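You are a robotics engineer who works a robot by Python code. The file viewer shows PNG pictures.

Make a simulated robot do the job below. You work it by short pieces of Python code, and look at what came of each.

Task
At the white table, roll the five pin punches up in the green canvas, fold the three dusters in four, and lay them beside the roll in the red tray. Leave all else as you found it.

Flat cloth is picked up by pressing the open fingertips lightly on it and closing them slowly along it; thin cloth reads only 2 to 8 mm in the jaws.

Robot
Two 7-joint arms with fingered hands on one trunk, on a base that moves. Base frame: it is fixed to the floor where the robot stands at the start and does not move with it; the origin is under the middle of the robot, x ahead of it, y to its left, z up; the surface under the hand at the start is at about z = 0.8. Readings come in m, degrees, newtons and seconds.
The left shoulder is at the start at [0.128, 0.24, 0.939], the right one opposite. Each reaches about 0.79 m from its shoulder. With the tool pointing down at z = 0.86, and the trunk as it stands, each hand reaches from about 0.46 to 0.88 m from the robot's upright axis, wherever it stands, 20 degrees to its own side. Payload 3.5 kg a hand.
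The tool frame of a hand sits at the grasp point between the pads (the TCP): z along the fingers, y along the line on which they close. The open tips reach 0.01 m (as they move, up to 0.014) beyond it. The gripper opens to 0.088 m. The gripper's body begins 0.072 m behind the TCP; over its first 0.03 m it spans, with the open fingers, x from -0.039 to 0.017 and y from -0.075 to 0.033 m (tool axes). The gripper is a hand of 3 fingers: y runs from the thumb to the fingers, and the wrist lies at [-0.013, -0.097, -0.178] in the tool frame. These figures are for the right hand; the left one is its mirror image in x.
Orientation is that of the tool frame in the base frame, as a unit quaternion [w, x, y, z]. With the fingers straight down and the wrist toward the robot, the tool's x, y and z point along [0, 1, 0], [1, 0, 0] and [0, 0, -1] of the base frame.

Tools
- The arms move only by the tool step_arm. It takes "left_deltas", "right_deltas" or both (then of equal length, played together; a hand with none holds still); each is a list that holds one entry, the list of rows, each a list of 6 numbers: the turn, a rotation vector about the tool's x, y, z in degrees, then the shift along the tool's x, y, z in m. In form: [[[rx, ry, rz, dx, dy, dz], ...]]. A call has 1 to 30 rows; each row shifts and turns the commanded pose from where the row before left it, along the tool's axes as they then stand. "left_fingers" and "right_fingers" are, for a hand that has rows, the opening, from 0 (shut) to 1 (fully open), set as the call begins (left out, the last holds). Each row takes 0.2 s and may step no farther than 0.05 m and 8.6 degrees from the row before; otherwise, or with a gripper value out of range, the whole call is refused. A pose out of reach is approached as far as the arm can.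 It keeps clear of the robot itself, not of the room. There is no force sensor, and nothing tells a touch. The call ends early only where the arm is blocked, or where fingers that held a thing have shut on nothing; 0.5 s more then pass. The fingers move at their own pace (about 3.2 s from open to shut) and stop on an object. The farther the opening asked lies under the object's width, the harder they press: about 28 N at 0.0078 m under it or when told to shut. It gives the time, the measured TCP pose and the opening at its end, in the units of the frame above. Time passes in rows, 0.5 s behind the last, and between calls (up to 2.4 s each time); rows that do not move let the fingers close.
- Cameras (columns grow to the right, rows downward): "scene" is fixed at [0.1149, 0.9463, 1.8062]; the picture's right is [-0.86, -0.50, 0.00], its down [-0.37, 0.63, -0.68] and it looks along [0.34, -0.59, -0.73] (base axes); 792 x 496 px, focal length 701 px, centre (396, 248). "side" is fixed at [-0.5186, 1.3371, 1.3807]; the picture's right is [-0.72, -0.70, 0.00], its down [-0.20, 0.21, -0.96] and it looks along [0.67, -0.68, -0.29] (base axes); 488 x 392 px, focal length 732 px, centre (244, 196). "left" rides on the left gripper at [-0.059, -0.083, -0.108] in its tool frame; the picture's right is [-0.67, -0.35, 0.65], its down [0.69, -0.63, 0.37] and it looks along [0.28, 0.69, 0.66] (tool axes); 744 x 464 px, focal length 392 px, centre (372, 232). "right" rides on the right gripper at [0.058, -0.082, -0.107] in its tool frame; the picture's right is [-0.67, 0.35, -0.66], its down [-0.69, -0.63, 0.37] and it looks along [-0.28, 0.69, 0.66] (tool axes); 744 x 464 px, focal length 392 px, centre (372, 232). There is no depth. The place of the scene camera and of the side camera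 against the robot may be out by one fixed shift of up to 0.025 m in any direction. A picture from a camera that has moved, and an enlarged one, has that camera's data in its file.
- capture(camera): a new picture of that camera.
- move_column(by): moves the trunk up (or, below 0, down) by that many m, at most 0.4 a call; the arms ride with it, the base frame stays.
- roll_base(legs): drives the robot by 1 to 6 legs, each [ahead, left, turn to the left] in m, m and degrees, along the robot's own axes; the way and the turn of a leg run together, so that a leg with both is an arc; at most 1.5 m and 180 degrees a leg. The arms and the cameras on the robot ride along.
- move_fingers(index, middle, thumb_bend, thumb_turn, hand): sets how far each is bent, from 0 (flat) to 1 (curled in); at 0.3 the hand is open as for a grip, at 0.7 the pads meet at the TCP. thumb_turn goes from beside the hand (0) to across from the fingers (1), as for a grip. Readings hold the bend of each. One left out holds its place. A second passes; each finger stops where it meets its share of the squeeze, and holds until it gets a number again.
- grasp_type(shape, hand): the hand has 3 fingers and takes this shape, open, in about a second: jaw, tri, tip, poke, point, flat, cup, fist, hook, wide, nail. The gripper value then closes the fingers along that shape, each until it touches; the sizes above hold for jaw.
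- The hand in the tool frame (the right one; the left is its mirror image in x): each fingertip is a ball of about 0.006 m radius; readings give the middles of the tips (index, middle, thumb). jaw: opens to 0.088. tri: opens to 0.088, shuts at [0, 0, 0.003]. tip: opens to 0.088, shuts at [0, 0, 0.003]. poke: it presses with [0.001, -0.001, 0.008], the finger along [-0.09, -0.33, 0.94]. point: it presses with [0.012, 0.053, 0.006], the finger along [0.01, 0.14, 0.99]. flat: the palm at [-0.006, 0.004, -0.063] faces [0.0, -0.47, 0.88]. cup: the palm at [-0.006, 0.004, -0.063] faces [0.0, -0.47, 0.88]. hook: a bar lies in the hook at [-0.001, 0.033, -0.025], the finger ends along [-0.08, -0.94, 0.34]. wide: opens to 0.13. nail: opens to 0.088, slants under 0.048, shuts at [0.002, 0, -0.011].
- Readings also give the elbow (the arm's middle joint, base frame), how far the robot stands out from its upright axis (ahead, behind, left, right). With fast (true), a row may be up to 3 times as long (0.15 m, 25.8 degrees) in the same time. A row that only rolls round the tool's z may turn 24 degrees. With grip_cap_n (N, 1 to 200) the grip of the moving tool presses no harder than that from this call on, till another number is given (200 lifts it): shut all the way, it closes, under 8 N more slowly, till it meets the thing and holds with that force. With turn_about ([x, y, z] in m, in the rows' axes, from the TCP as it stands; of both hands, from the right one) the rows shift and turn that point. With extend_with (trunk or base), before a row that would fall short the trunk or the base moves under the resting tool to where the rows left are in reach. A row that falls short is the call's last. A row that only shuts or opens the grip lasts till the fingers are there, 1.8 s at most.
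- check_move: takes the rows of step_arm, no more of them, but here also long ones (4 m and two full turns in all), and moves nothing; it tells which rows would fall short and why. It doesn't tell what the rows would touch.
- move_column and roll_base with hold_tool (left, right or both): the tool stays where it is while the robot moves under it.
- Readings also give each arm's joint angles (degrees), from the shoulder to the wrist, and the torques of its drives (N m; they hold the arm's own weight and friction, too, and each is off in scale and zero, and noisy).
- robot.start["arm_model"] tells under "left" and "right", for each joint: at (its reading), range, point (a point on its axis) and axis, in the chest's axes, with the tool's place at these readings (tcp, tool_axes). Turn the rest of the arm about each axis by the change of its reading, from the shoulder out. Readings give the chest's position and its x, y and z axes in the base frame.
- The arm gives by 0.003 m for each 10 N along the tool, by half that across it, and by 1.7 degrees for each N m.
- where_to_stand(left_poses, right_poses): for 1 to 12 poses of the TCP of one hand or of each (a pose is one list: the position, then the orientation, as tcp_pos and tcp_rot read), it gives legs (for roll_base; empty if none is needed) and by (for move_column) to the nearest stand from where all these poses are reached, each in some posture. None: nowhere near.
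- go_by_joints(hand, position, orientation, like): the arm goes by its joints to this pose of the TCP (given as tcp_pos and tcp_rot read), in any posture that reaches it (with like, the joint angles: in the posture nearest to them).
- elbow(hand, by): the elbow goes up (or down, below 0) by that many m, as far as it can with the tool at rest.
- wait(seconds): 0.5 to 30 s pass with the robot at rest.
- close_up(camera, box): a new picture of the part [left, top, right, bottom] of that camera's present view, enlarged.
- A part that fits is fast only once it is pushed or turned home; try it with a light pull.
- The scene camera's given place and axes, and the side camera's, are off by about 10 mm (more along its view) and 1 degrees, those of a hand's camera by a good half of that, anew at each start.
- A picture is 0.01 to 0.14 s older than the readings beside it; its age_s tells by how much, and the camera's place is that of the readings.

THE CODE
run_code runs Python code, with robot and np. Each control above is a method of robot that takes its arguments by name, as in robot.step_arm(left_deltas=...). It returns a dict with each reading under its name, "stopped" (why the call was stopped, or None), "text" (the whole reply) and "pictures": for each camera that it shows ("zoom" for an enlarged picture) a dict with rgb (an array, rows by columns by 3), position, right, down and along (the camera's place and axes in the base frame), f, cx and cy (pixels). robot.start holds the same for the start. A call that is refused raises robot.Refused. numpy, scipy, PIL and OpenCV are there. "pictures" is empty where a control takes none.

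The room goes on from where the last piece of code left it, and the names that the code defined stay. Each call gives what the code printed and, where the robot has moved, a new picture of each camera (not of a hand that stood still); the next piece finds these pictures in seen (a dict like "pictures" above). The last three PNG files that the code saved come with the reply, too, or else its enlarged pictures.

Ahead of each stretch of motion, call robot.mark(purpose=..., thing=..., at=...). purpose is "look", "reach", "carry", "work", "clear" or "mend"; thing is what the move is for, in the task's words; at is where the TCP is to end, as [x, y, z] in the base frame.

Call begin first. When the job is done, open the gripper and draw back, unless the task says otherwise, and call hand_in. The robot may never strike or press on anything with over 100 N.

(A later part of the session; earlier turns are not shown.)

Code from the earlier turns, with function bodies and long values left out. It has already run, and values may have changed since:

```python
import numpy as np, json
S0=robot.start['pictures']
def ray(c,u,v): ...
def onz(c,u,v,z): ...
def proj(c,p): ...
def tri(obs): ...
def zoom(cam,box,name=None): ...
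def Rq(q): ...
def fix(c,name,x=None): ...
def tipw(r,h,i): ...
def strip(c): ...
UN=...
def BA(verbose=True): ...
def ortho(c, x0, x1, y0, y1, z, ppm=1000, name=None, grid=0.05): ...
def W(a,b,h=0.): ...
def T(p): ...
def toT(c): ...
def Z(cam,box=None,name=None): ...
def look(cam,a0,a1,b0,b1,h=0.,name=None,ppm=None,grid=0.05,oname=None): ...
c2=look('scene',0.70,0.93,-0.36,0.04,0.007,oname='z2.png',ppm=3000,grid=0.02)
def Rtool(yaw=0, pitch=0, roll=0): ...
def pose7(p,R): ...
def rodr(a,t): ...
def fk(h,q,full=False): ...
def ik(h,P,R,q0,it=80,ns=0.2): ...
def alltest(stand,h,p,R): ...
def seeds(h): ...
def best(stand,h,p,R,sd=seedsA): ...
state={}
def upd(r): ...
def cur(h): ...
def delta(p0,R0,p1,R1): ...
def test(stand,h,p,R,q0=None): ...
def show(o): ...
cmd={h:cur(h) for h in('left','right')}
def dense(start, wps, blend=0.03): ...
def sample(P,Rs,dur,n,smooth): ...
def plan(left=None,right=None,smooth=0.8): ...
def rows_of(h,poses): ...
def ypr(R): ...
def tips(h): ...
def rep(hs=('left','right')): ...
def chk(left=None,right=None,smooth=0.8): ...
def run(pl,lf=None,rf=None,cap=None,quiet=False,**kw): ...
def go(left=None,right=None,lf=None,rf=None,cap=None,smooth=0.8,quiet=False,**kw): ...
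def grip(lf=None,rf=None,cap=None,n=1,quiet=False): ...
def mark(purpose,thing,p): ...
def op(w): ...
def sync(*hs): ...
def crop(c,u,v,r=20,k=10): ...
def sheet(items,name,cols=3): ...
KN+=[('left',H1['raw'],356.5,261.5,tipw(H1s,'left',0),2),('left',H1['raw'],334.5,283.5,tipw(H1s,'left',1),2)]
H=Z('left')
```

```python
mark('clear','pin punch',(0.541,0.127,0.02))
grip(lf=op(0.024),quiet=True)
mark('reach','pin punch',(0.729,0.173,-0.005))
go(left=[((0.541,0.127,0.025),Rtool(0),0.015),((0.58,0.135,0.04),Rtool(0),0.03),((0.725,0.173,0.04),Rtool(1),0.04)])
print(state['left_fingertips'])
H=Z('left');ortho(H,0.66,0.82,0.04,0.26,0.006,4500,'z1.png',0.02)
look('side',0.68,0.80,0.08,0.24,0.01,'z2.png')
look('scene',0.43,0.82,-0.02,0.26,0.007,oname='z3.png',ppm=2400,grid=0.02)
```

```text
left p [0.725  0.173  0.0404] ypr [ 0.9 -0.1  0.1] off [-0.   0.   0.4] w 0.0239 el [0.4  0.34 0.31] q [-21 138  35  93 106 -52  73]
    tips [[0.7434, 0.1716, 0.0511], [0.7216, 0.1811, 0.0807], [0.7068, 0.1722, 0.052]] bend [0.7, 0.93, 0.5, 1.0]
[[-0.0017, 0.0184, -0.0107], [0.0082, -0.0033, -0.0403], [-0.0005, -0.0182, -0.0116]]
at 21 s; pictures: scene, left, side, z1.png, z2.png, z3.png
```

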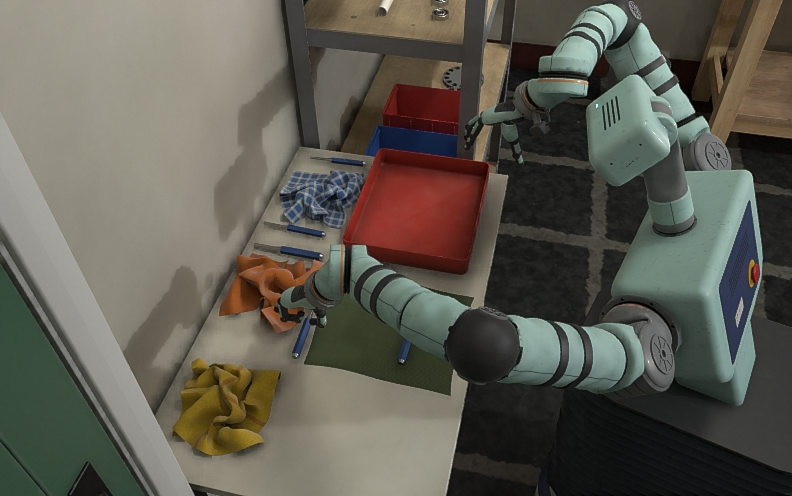

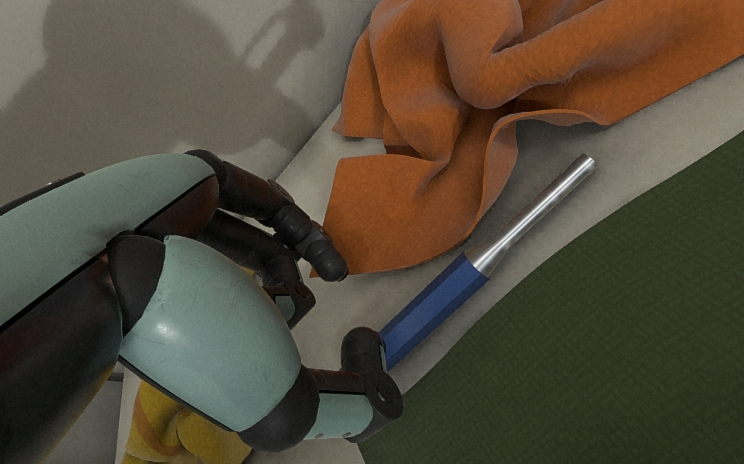

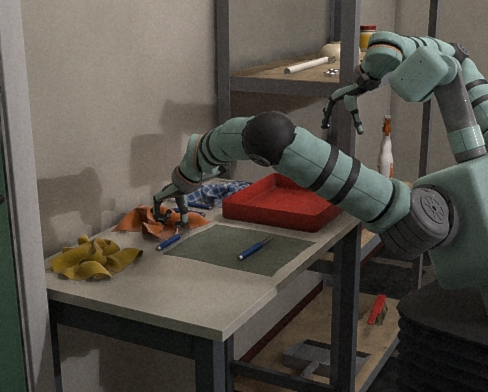

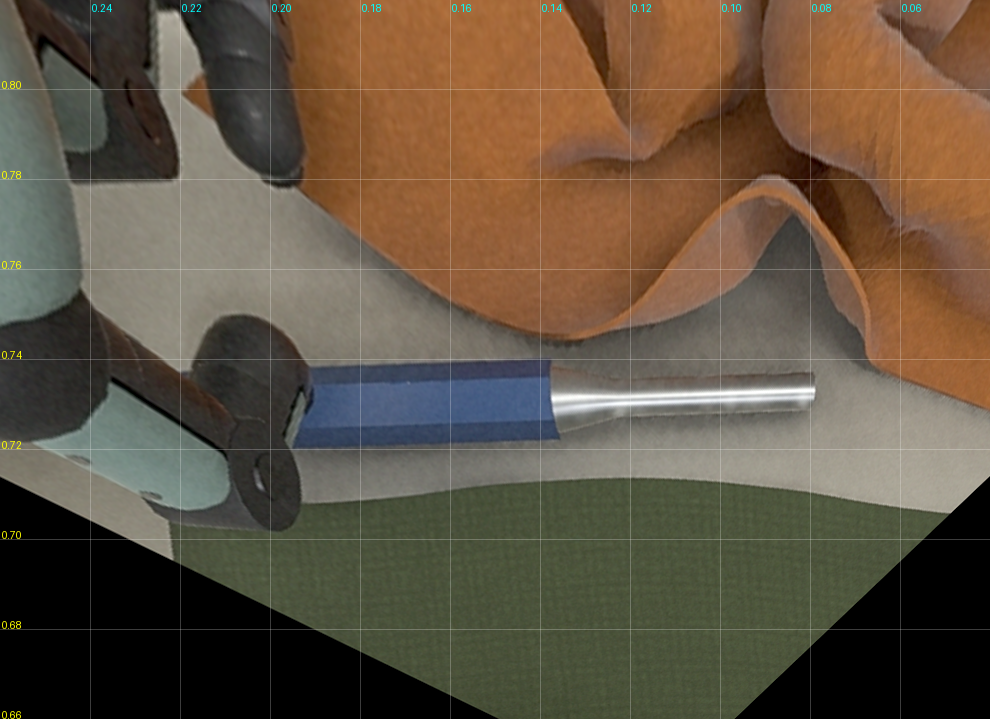

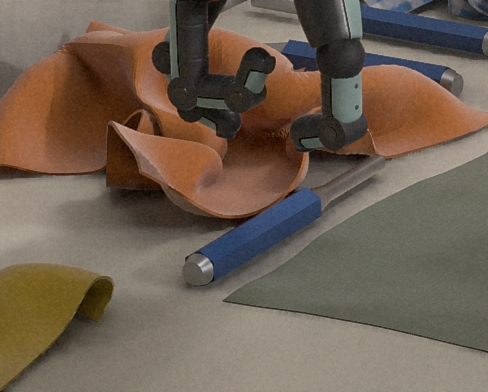

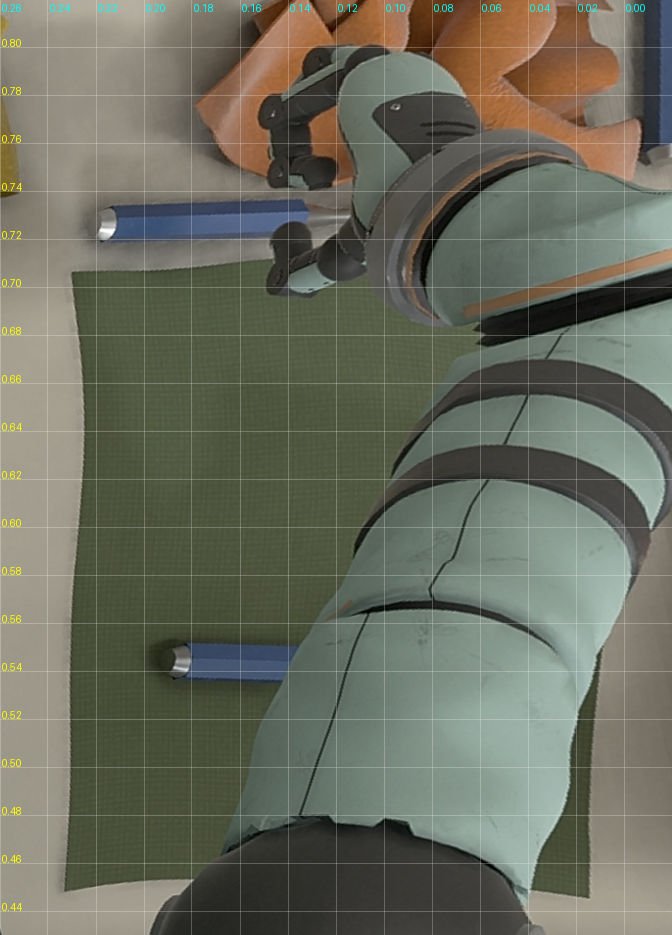

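```python
go(left=[((0.728,0.171,0.012),Rtool(1.5),0.02),((0.728,0.171,-0.0062),Rtool(1.5),0.01)],smooth=0.6)
grip(lf=0.0,cap=6)
print(state['left_fingertips'])
look('side',0.68,0.80,0.08,0.24,0.01,'z2.png')
```

```text
left p [ 0.7279  0.1708 -0.0045] ypr [ 1.3 -0.   0. ] off [-0.1 -0.2  1.7] w 0.0243 el [0.41 0.33 0.29] q [-30 138  38  94  98 -48  79]
    tips [[0.7461, 0.1692, 0.0068], [0.7244, 0.1789, 0.0358], [0.7097, 0.1699, 0.0071]] bend [0.7, 0.93, 0.5, 1.0]
left p [ 0.7281  0.171  -0.0052] ypr [ 1.3 -0.   0. ] off [ 0.1 -0.   1. ] w 0.0114 el [0.41 0.33 0.29] q [-30 138  38  94  98 -48  79]
    tips [[0.7387, 0.1688, 0.0057], [0.7251, 0.1785, 0.0402], [0.7144, 0.1684, 0.0065]] bend [0.74, 0.97, 0.5, 1.0]
[[-0.0024, 0.0105, -0.0109], [0.0076, -0.0028, -0.0454], [-0.0022, -0.0138, -0.0117]]
at 24 s; pictures: scene, left, side, z2.png
```

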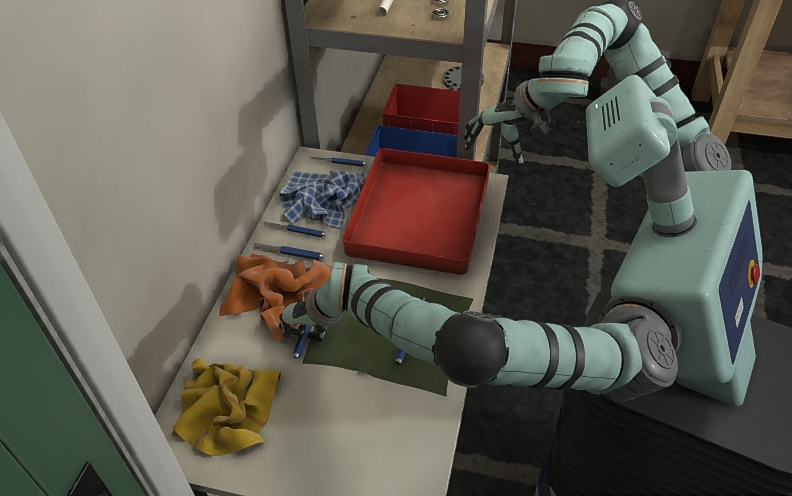

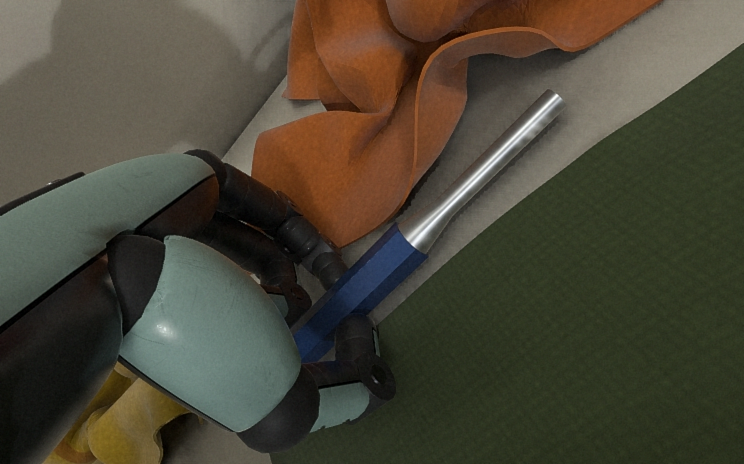

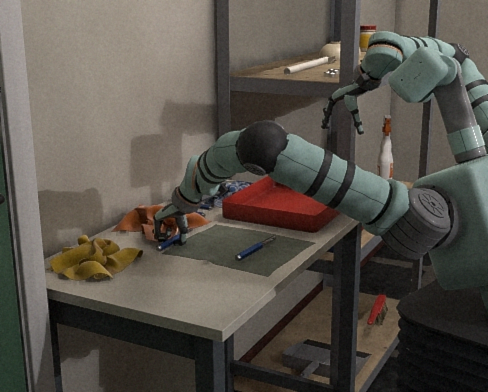

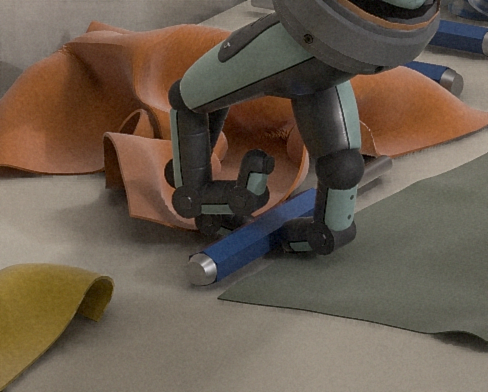

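```python
mark('carry','pin punch',(0.568,0.135,0.012))
go(left=[((0.727,0.171,0.018),Rtool(1.5),0.008),((0.69,0.163,0.032),Rtool(1),0.02),((0.58,0.137,0.03),Rtool(0),0.028)],smooth=0.8)
print(state['left_fingertips'])
H=Z('left');ortho(H,0.46,0.66,0.0,0.24,0.010,4000,'z1.png',0.02)
look('side',0.50,0.62,0.02,0.22,0.01,'z2.png')
look('scene',0.43,0.73,-0.02,0.26,0.010,oname='z3.png',ppm=2800,grid=0.02)
```

```text
left p [0.5799 0.1368 0.0294] ypr [ 0.3  0.1 -0.2] off [-0.1 -0.2 -0.6] w 0.0087 el [0.36 0.4  0.29] q [ -6 124  36 130  95 -75 106]
    tips [[0.5886, 0.1342, 0.0404], [0.5777, 0.1447, 0.078], [0.5669, 0.1345, 0.0395]] bend [0.74, 1.0, 0.5, 1.0]
[[-0.0027, 0.0087, -0.011], [0.0077, -0.002, -0.0486], [-0.0023, -0.013, -0.0101]]
at 27 s; pictures: scene, left, side, z1.png, z2.png, z3.png
```

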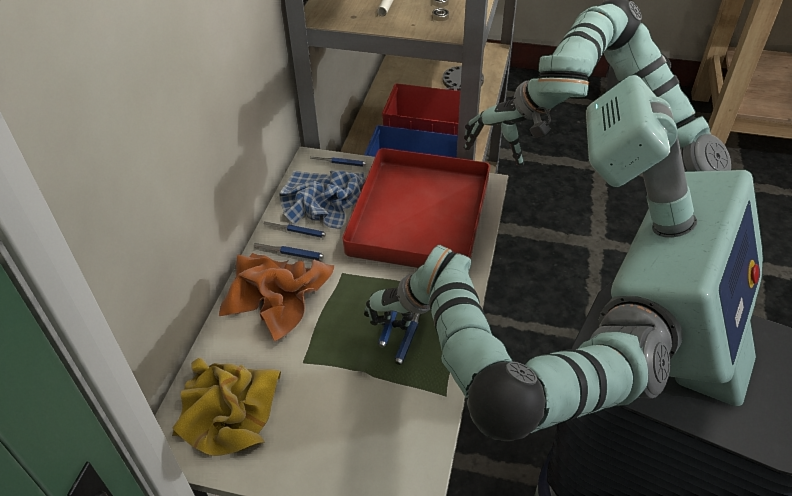

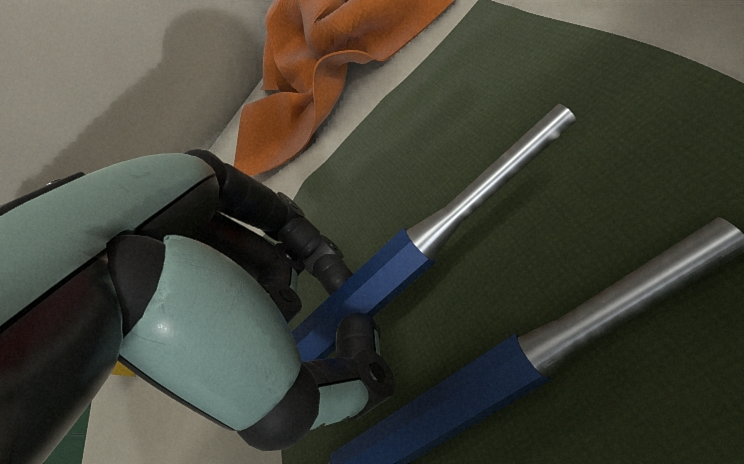

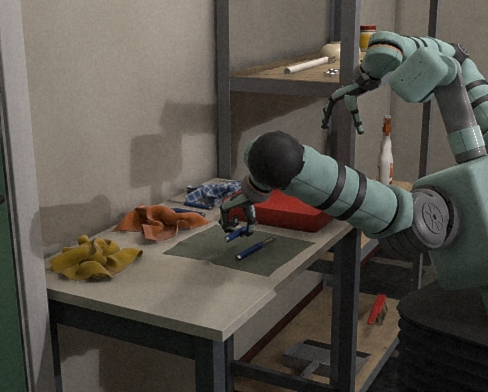

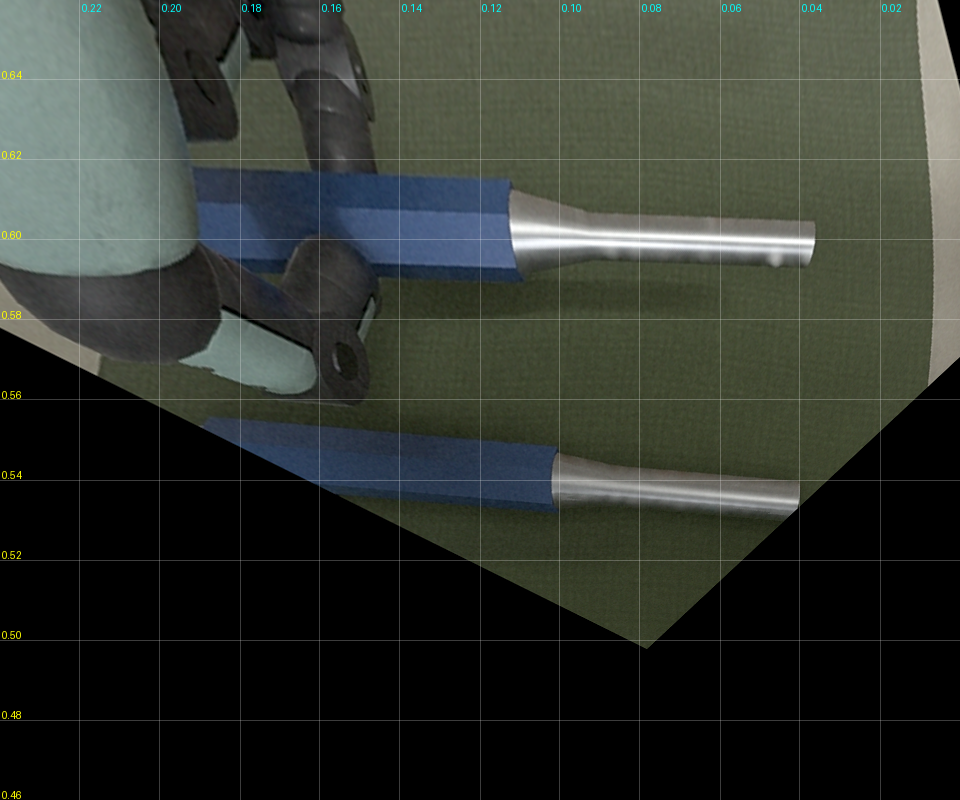

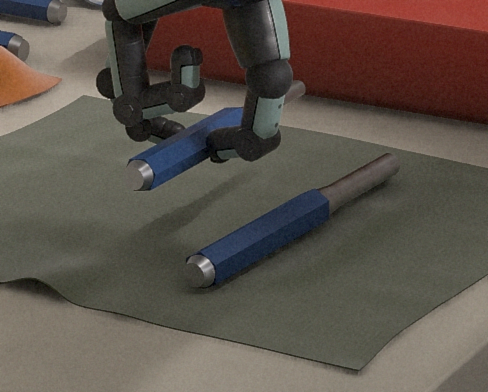

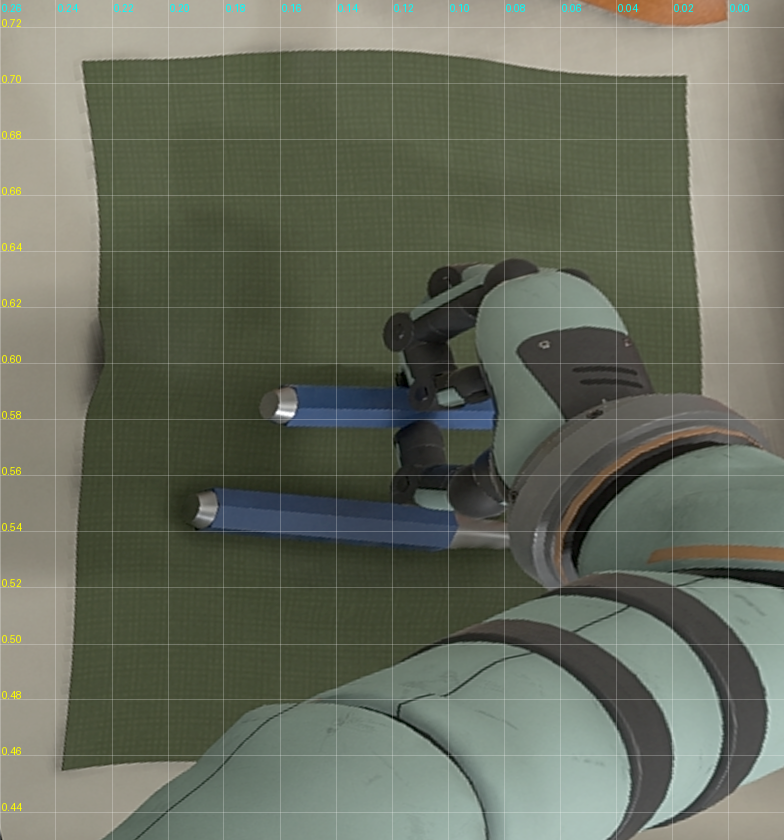

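```python
go(left=[((0.578,0.139,0.0135),Rtool(-2),0.01)],smooth=0.6)
mark('clear','pin punch',(0.5,0.30,0.12))
grip(lf=op(0.026),quiet=True)
look('side',0.50,0.62,0.02,0.22,0.01,'z2.png')
H=Z('left');ortho(H,0.46,0.66,0.0,0.24,0.010,4000,'z1.png',0.02)
```

```text
left p [0.5774 0.139  0.0133] ypr [-1.8 -0.1 -0.2] off [-0.6  0.  -0.2] w 0.0087 el [0.36 0.4  0.28] q [ -8 123  35 131  91 -72 105]
    tips [[0.586, 0.1361, 0.0243], [0.5758, 0.147, 0.0619], [0.5644, 0.1372, 0.0234]] bend [0.74, 1.0, 0.5, 1.0]
at 29 s; pictures: scene, left, side, z2.png, z1.png
```

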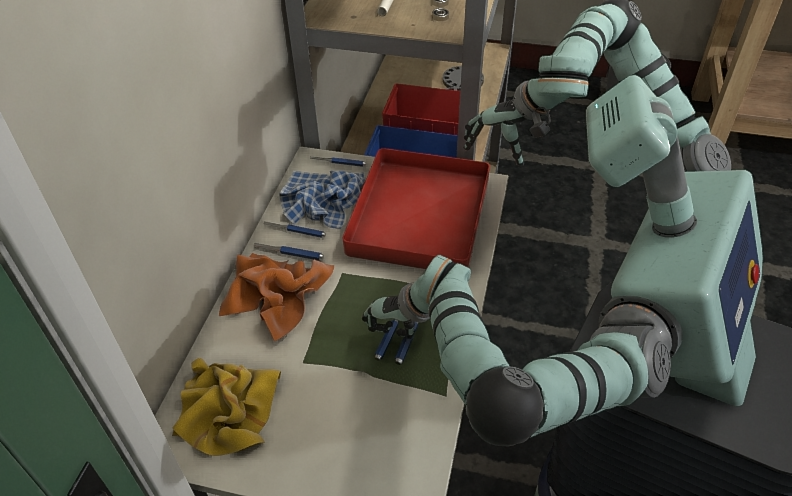

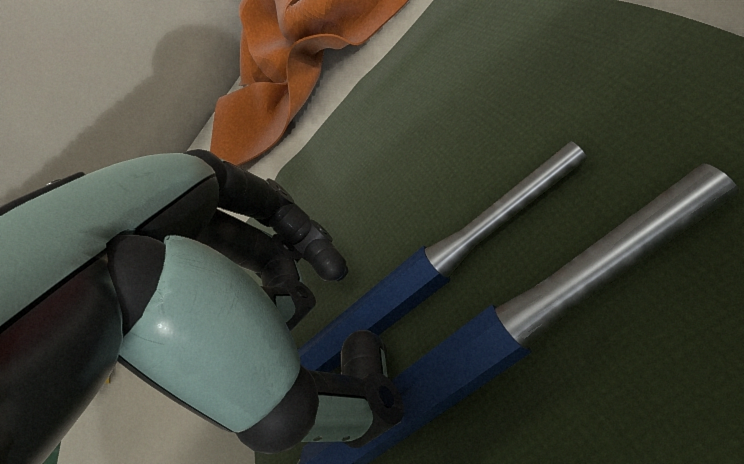

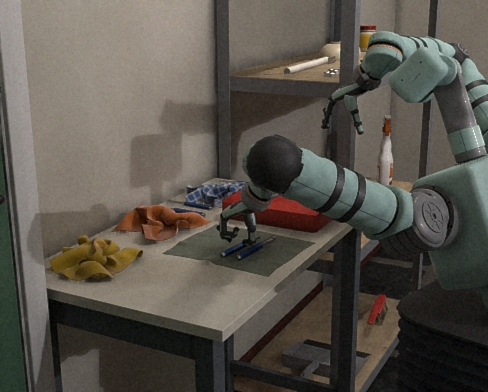

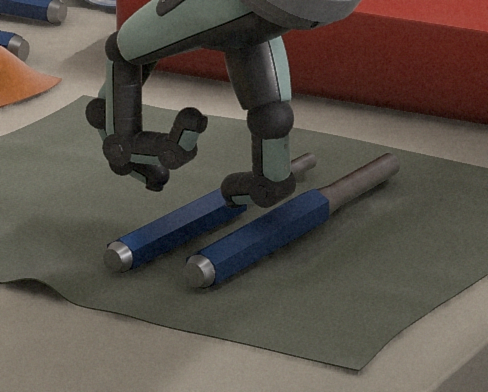

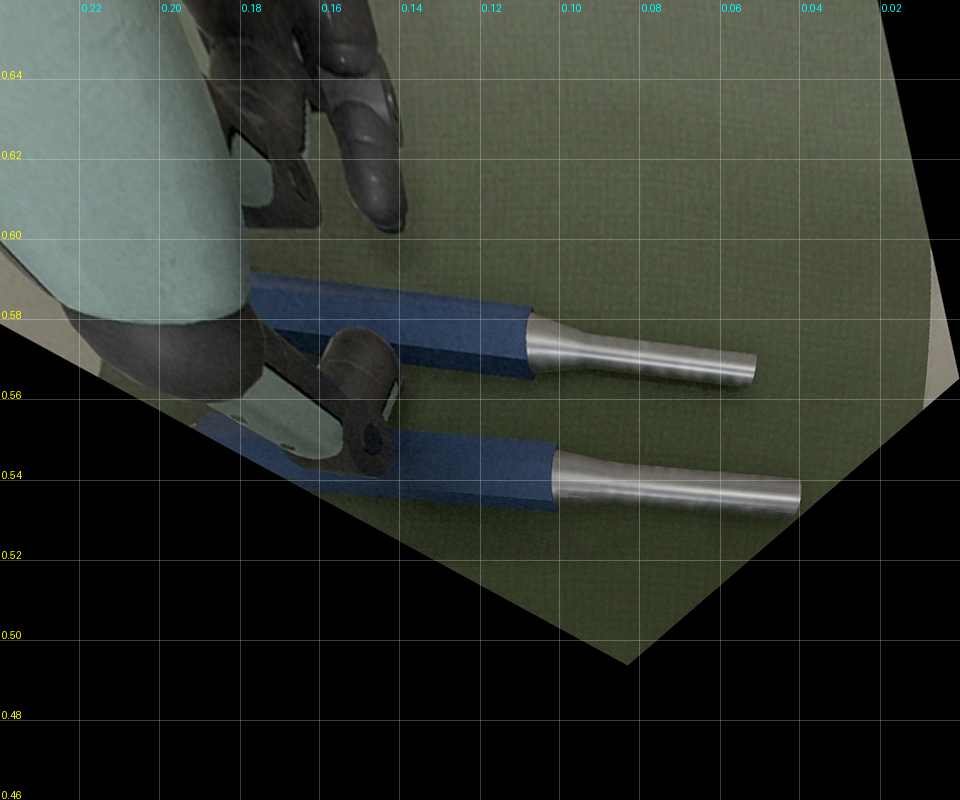

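```python
wp=[((0.575,0.14,0.045),Rtool(-4),0.025),((0.505,0.16,0.12),Rtool(-35),0.04)]
r=chk(left=wp)
if 'every row' in r['text']:
    mark('clear','pin punch',(0.505,0.16,0.12))
    go(left=wp)
    mark('reach','pin punch',(0.812,-0.019,0.0))
    r=upd(robot.roll_base(legs=[[0.129,0.149,16.0]]));print(r['stopped'],r['robot x, y, heading'],T(list(r['robot x, y, heading'][:2])+[0]),r['chest position'],r['stands out'])
    sync('left','right');rep()
```

```text
8 rows: every row is in reach
left fingertips at the last pose, as now bent (base frame): [[0.457, 0.287, 0.929], [0.44, 0.303, 0.959], [0.421, 0.3, 0.93]]
left p [0.5051 0.1604 0.12  ] ypr [-35.    0.2   0. ] off [ 0.1  0.4 -0. ] w 0.0255 el [0.32 0.47 0.19] q [  6  97  54 133 128 -95  62]
    tips [[0.5197, 0.1482, 0.13], [0.5065, 0.1679, 0.159], [0.4881, 0.1709, 0.1306]] bend [0.7, 0.93, 0.5, 1.0]
None [0.1035, 0.165, 16.1] [ 0.1454  0.1296 -0.8   ] [0.1974, 0.1962, 0.9538] [0.54, 0.26, 0.6, 0.36]
left p [0.5886 0.4263 0.1198] ypr [-18.8   0.2   0. ] off [0. 0. 0.] w 0.0255 el [0.32 0.67 0.19] q [  6  97  54 133 128 -95  62]
    tips [[0.6061, 0.4187, 0.1298], [0.5878, 0.434, 0.1588], [0.5694, 0.4317, 0.1304]] bend [0.7, 0.93, 0.5, 1.0]
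right p [0.6198 0.1268 0.2295] ypr [-0.1 -0.  -0.2] off [0. 0. 0.] w 0.0878 el [ 0.52 -0.17  0.36] q [ 151   52  -74  109 -124  119 -130]
    tips [[0.6692, 0.1317, 0.2274], [0.6696, 0.1172, 0.2263], [0.5693, 0.1264, 0.2284]] bend [0.3, 0.3, 0.3, 0.97]
at 34 s; pictures: scene, right, left, side
```

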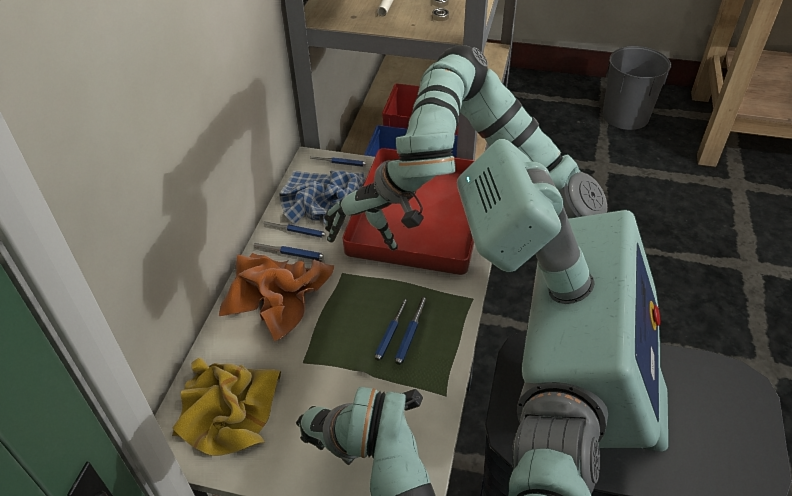

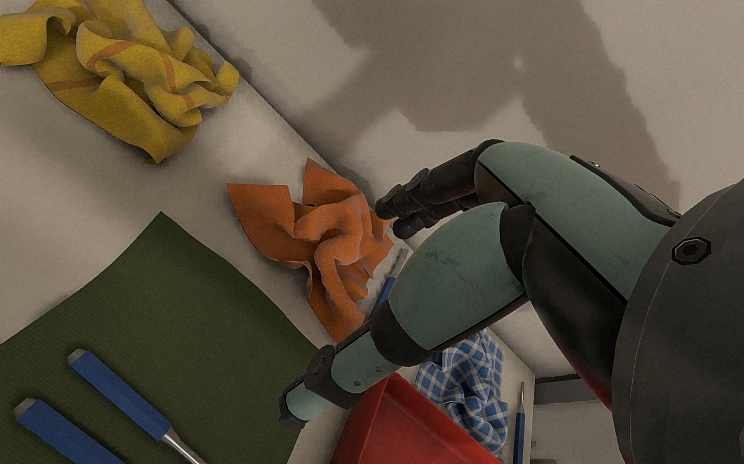

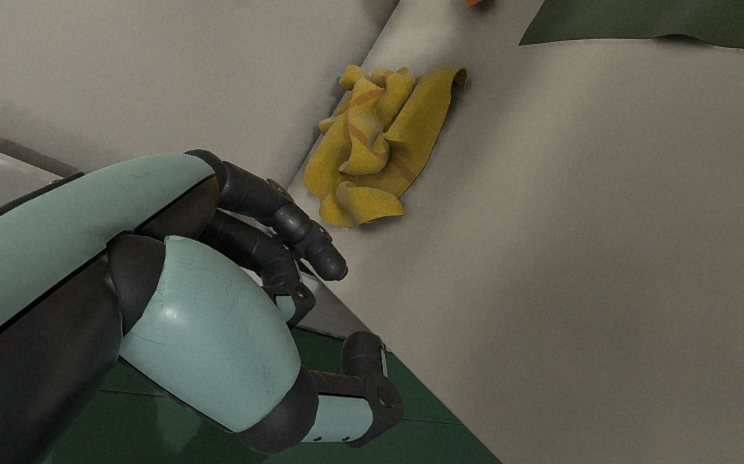

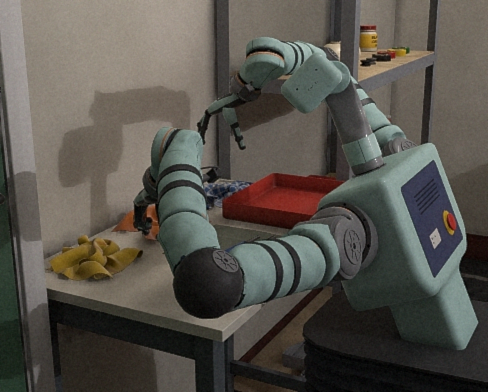

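```python
RP=Rtool(-90,0,10)
wp=[((0.74,0.04,0.13),Rtool(-50,0,5)),((0.812,-0.019,0.045),RP)]
r=chk(right=wp)
chk(right=wp+[((0.816,-0.019,-0.006),RP),((0.81,-0.019,0.04),RP),((0.7,0.06,0.06),Rtool(-45,0,5)),((0.56,0.11,0.04),Rtool(-5,0,10)),((0.56,0.11,0.015),Rtool(-5,0,10)),((0.7,0.0,0.08),Rtool(-45,0,5)),((0.82,-0.08,0.04),RP),((0.82,-0.08,-0.006),RP)])
if 'every row' in r['text']:
    mark('reach','pin punch',(0.816,-0.019,-0.005))
    upd(robot.grasp_type(shape='nail',hand='right'))
    go(right=wp,rf=op(0.025))
    print(state['right_fingertips'])
    H3=Z('right');H3s=dict(state);ortho(H3,0.72,0.92,-0.12,0.08,0.006,4500,'z1.png',0.02)
    look('scene',0.72,0.94,-0.12,0.16,0.03,'z2.png')
    print([proj(H3,t) for t in tips('right')])
```

```text
15 rows: every row is in reach
right fingertips at the last pose, as now bent (base frame): [[0.803, 0.162, 0.845], [0.791, 0.157, 0.842], [0.771, 0.256, 0.845]]
44 rows: every row is in reach
right fingertips at the last pose, as now bent (base frame): [[0.828, 0.106, 0.794], [0.815, 0.101, 0.791], [0.795, 0.199, 0.795]]
right p [ 0.8125 -0.0183  0.0452] ypr [-89.9   0.2   9.8] off [0.5 0.7 0.2] w 0.0247 el [ 0.58 -0.14  0.27] q [ 133   42 -103   76 -138  130  -79]
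    tips [[0.8122, -0.0362, 0.0562], [0.7983, -0.0141, 0.0832], [0.812, 0.001, 0.0565]] bend [0.7, 0.93, 0.5, 1.0]
[[0.0016, 0.018, -0.0108], [-0.0075, -0.004, -0.0399], [0.0015, -0.0192, -0.0113]]
[array([387.3574, 244.3008]), array([443.8857, 276.5438]), array([352.7258, 315.186 ])]
at 38 s; pictures: scene, right, side, z1.png, z2.png
```

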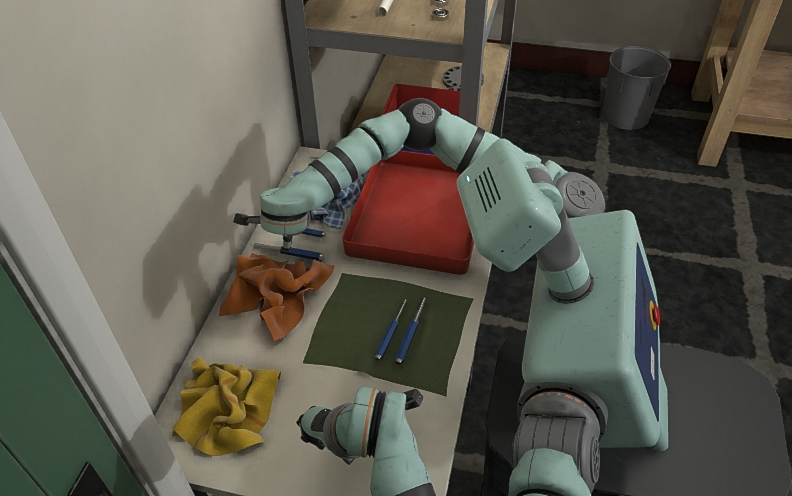

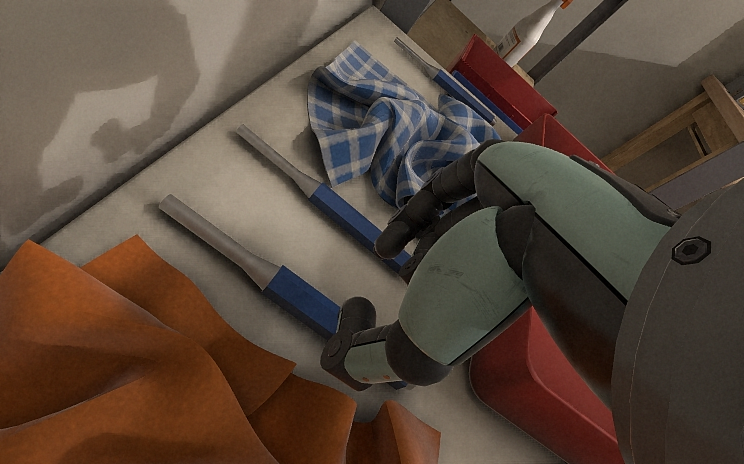

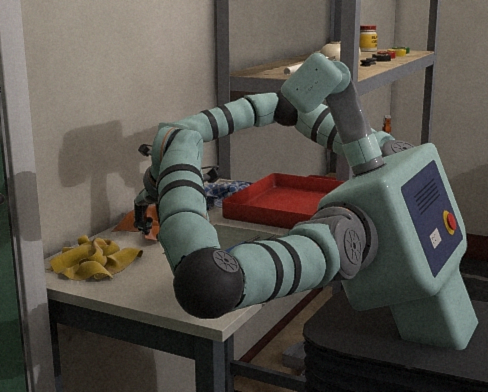

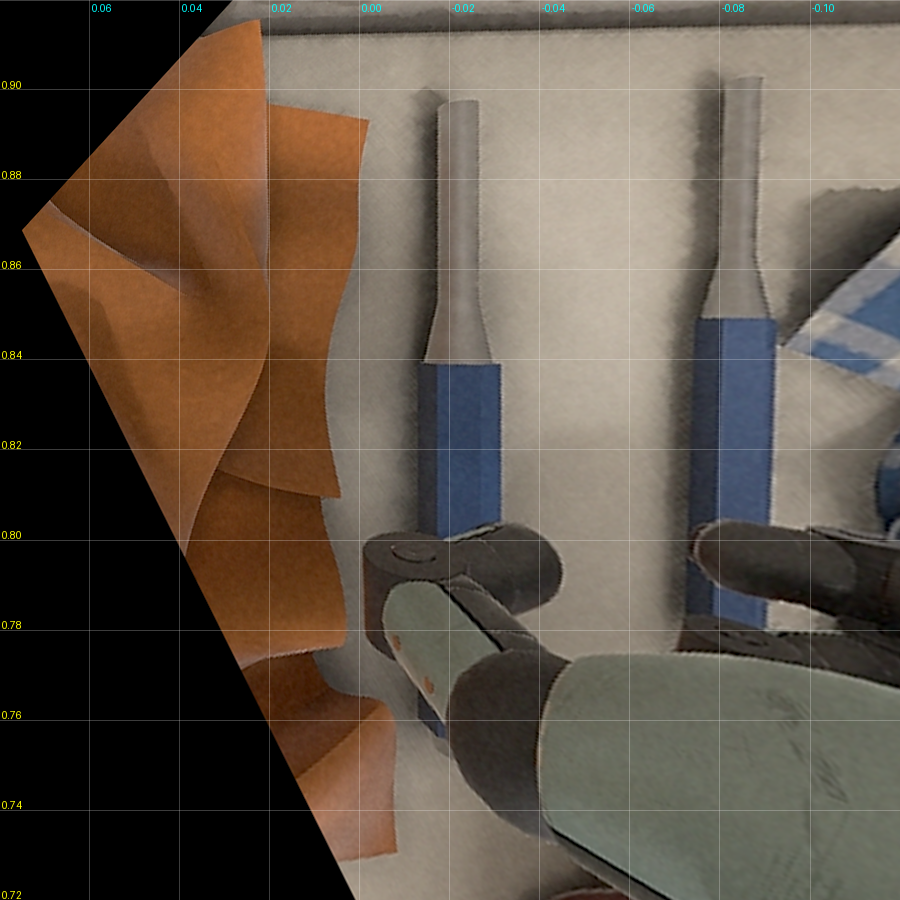

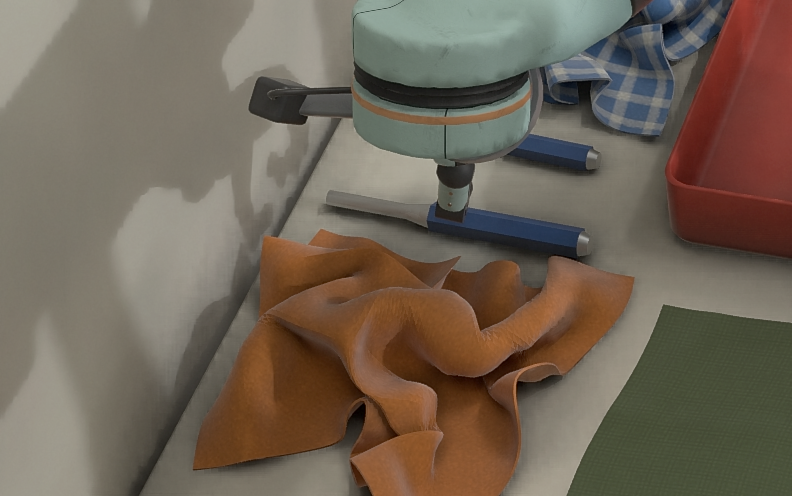

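```python
zs3=look('scene',0.72,0.94,-0.12,0.16,0.03)
sheet([(H3,137,235),(H3,295,365),(H3,390,245),(zs3,320,230),(zs3,460,258),(H3,355,315),(H3,355,40),(H3,375,5),(H3,335,185)],'z1.png')
zs4=Z('scene',[265,135,385,235],'z2.png')
```

```text
at 38 s; pictures: z1.png, z2.png
```

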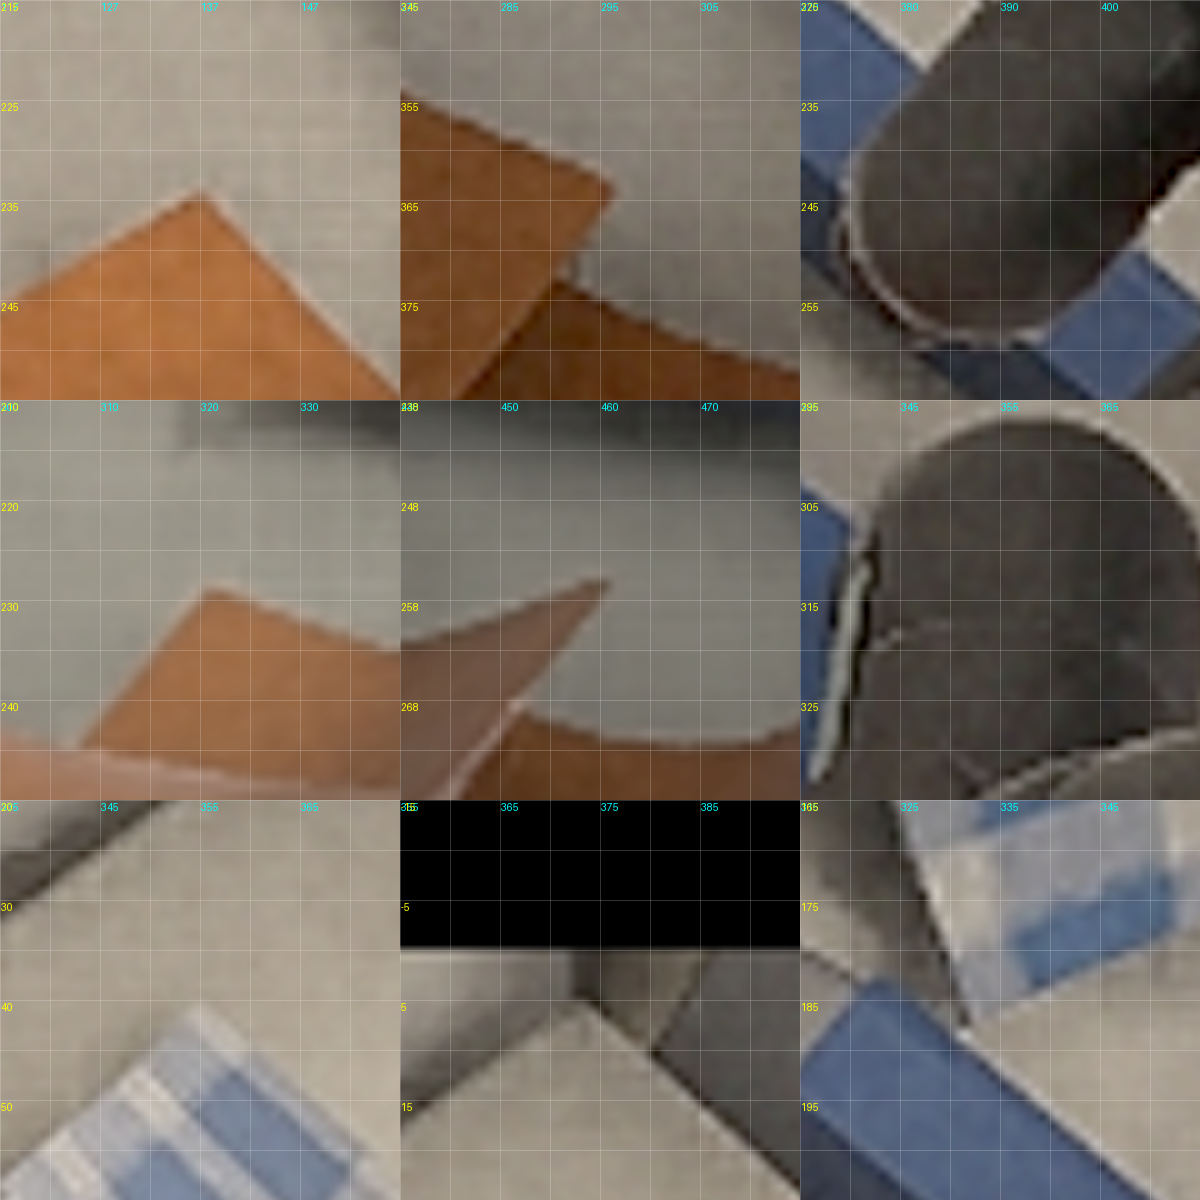

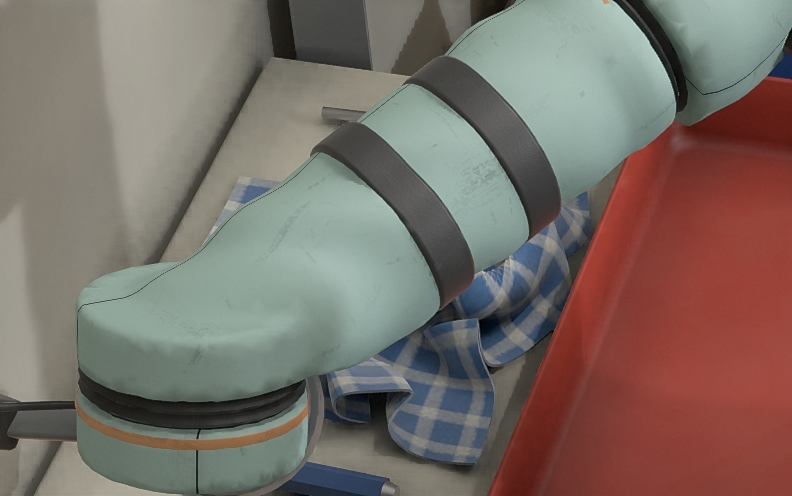

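```python
UN['oA']=(0,[('right',H3['raw'],137.2,233.6),('scene',zs3['raw'],320.6,228.5)])
UN['oB']=(0,[('right',H3['raw'],296.7,363.3),('scene',zs3['raw'],461.8,255.6)])
UN['bC']=(0,[('right',H3['raw'],354.8,39.8),('scene',zs4['raw'],239,177)])
UN['tabFR']=(0,[('right',S0['right'],414,137),('right',H3['raw'],373,4.8),('scene',zs4['raw'],272,57)])
KN+=[('right',H3['raw'],389,245,tipw(H3s,'right',0),1.5),('right',H3['raw'],358,314,tipw(H3s,'right',2),2.5)]
zt=BA()
H3=Z('right');ortho(H3,0.72,0.92,-0.12,0.08,0.006,4000,'z1.png',0.02)
def refit(c):
    d=toT(fix(dict(c['raw'],rgb=c['rgb']),c['cam']));d['raw']=c['raw'];d['cam']=c['cam'];return d
ortho(refit(c2),0.72,0.92,-0.36,0.04,0.006,3000,'z2.png',0.02)
```

```text
{'scene': array([ 0.0054, -0.0146,  0.0046,  0.0177, -0.01  ,  0.0067]), 'side': array([ 0.0053,  0.0101,  0.0093,  0.0002, -0.001 ,  0.0073]), 'left': array([ 0.0056, -0.0019,  0.0031,  0.0071,  0.0037,  0.0007]), 'right': array([ 0.0032,  0.0035, -0.0149, -0.0106, -0.0019,  0.0066])} 0.8012232521428888 13.109912071978595 129
cFR [0.6769 0.2023 0.8007] [array([0.6, 0.2]), array([-0.2, -0.7]), array([ 0.1, -1. ]), array([-0.1, -0.3])]
oC [0.7004 0.1948 0.8005] [array([-0.2,  0.2]), array([ 0.4, -0.1]), array([0.3, 0.3]), array([0.2, 0.1])]
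cFL [0.6175 0.4147 0.8016] [array([0.2, 0.1]), array([-0.4, -0.7]), array([ 0.7, -0.1]), array([-0.5,  1.3]), array([ 0.6, -0.5])]
cNL [0.368  0.3459 0.8014] [array([-0.6,  0.1]), array([0.7, 0.1])]
oC2 [0.6809 0.4019 0.8342] [array([-0.1,  0.7]), array([-0.1,  0.4]), array([ 0.3, -1.1])]
p1tip [0.5503 0.4545 0.8079] [array([ 0.3, -0.3]), array([1.3, 0.4]), array([-1.8, -0.5])]
p3end [0.7315 0.1923 0.8071] [array([-0.4, -0.7]), array([-0.9,  0.8]), array([-0.5, -0. ])]
tabFR [ 0.9835 -0.0834  0.7973] [array([0.2, 0.7]), array([0.7, 0. ]), array([-0.4,  0.2])]
oA [0.8638 0.2462 0.7986] [array([-0.2, -0. ]), array([ 0.2, -0.1])]
oB [0.7775 0.2359 0.814 ] [array([-0.2,  0.1]), array([ 0.2, -0.2])]
bC [ 0.9426 -0.0015  0.8   ] [array([-0. , -0.1]), array([0.1, 0.1])]
[array([-1.9,  1.5]), array([-1.8,  0.2]), array([ 0.8, -2.4]), array([1.8, 1.8]), array([ 3.6, -0.3]), array([0.7, 3.4]), array([0.2, 1.1]), array([-1.2, -0.1]), array([-0.7,  0.5]), array([-2.1, -1.7]), array([-0.8, -0. ]), array([1.7, 0.8]), array([1.3, 1.3]), array([11.2, -9.3]), array([0.8, 0.3]), array([0.2, 0.5]), array([-0.2, -0.3]), array([-1.6,  0. ])]
at 38 s; pictures: z1.png, z2.png
```

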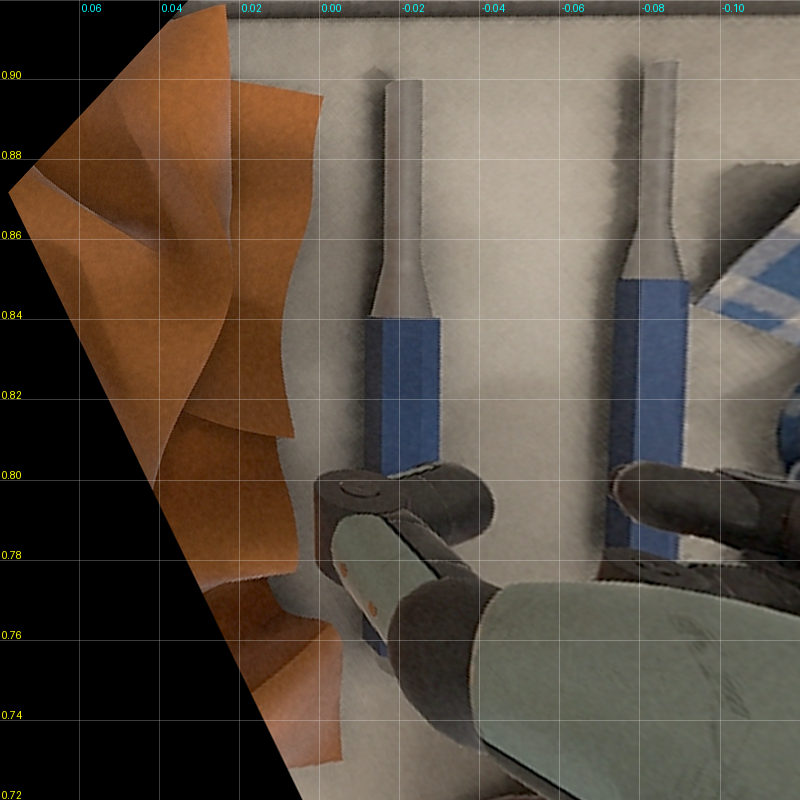

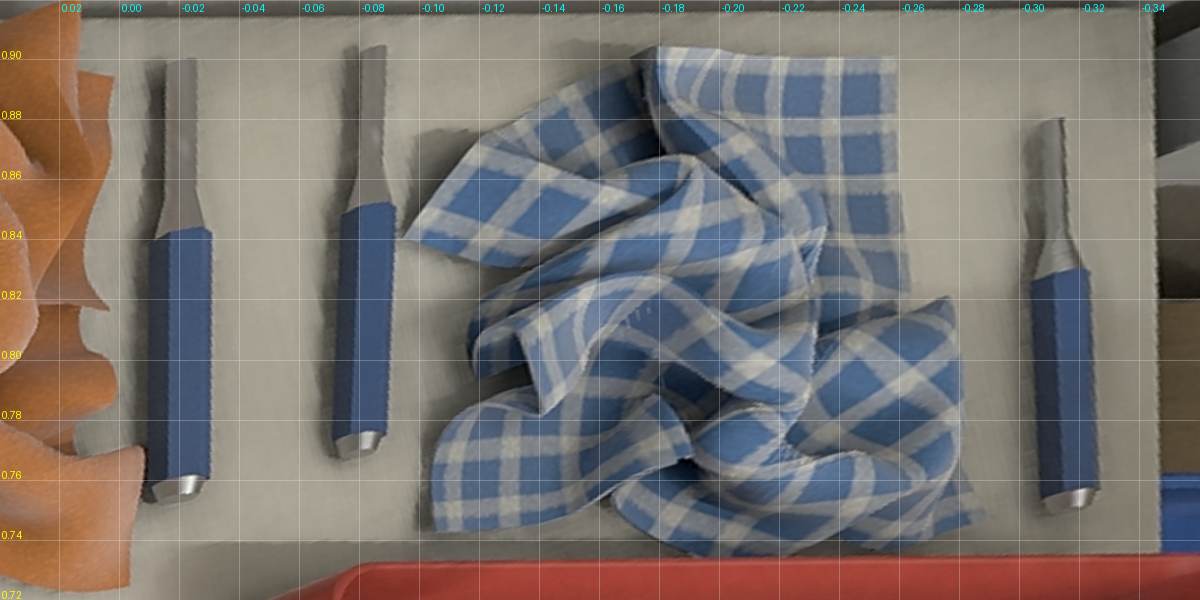

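```python
go(right=[((0.813,-0.023,0.014),RP,0.02),((0.813,-0.023,-0.0065),RP,0.01)],smooth=0.6)
print(state['right_fingertips'])
```

```text
right p [ 0.8139 -0.0229 -0.0045] ypr [-89.8   0.3   9.9] off [0.9 0.1 2. ] w 0.0247 el [ 0.59 -0.14  0.24] q [ 127   42 -102   77 -139  126  -73]
    tips [[0.8137, -0.0408, 0.0065], [0.7997, -0.0188, 0.0335], [0.8134, -0.0036, 0.0068]] bend [0.7, 0.93, 0.5, 1.0]
[[0.0016, 0.018, -0.0108], [-0.0075, -0.004, -0.0399], [0.0015, -0.0192, -0.0113]]
at 39 s; pictures: scene, right, side
```

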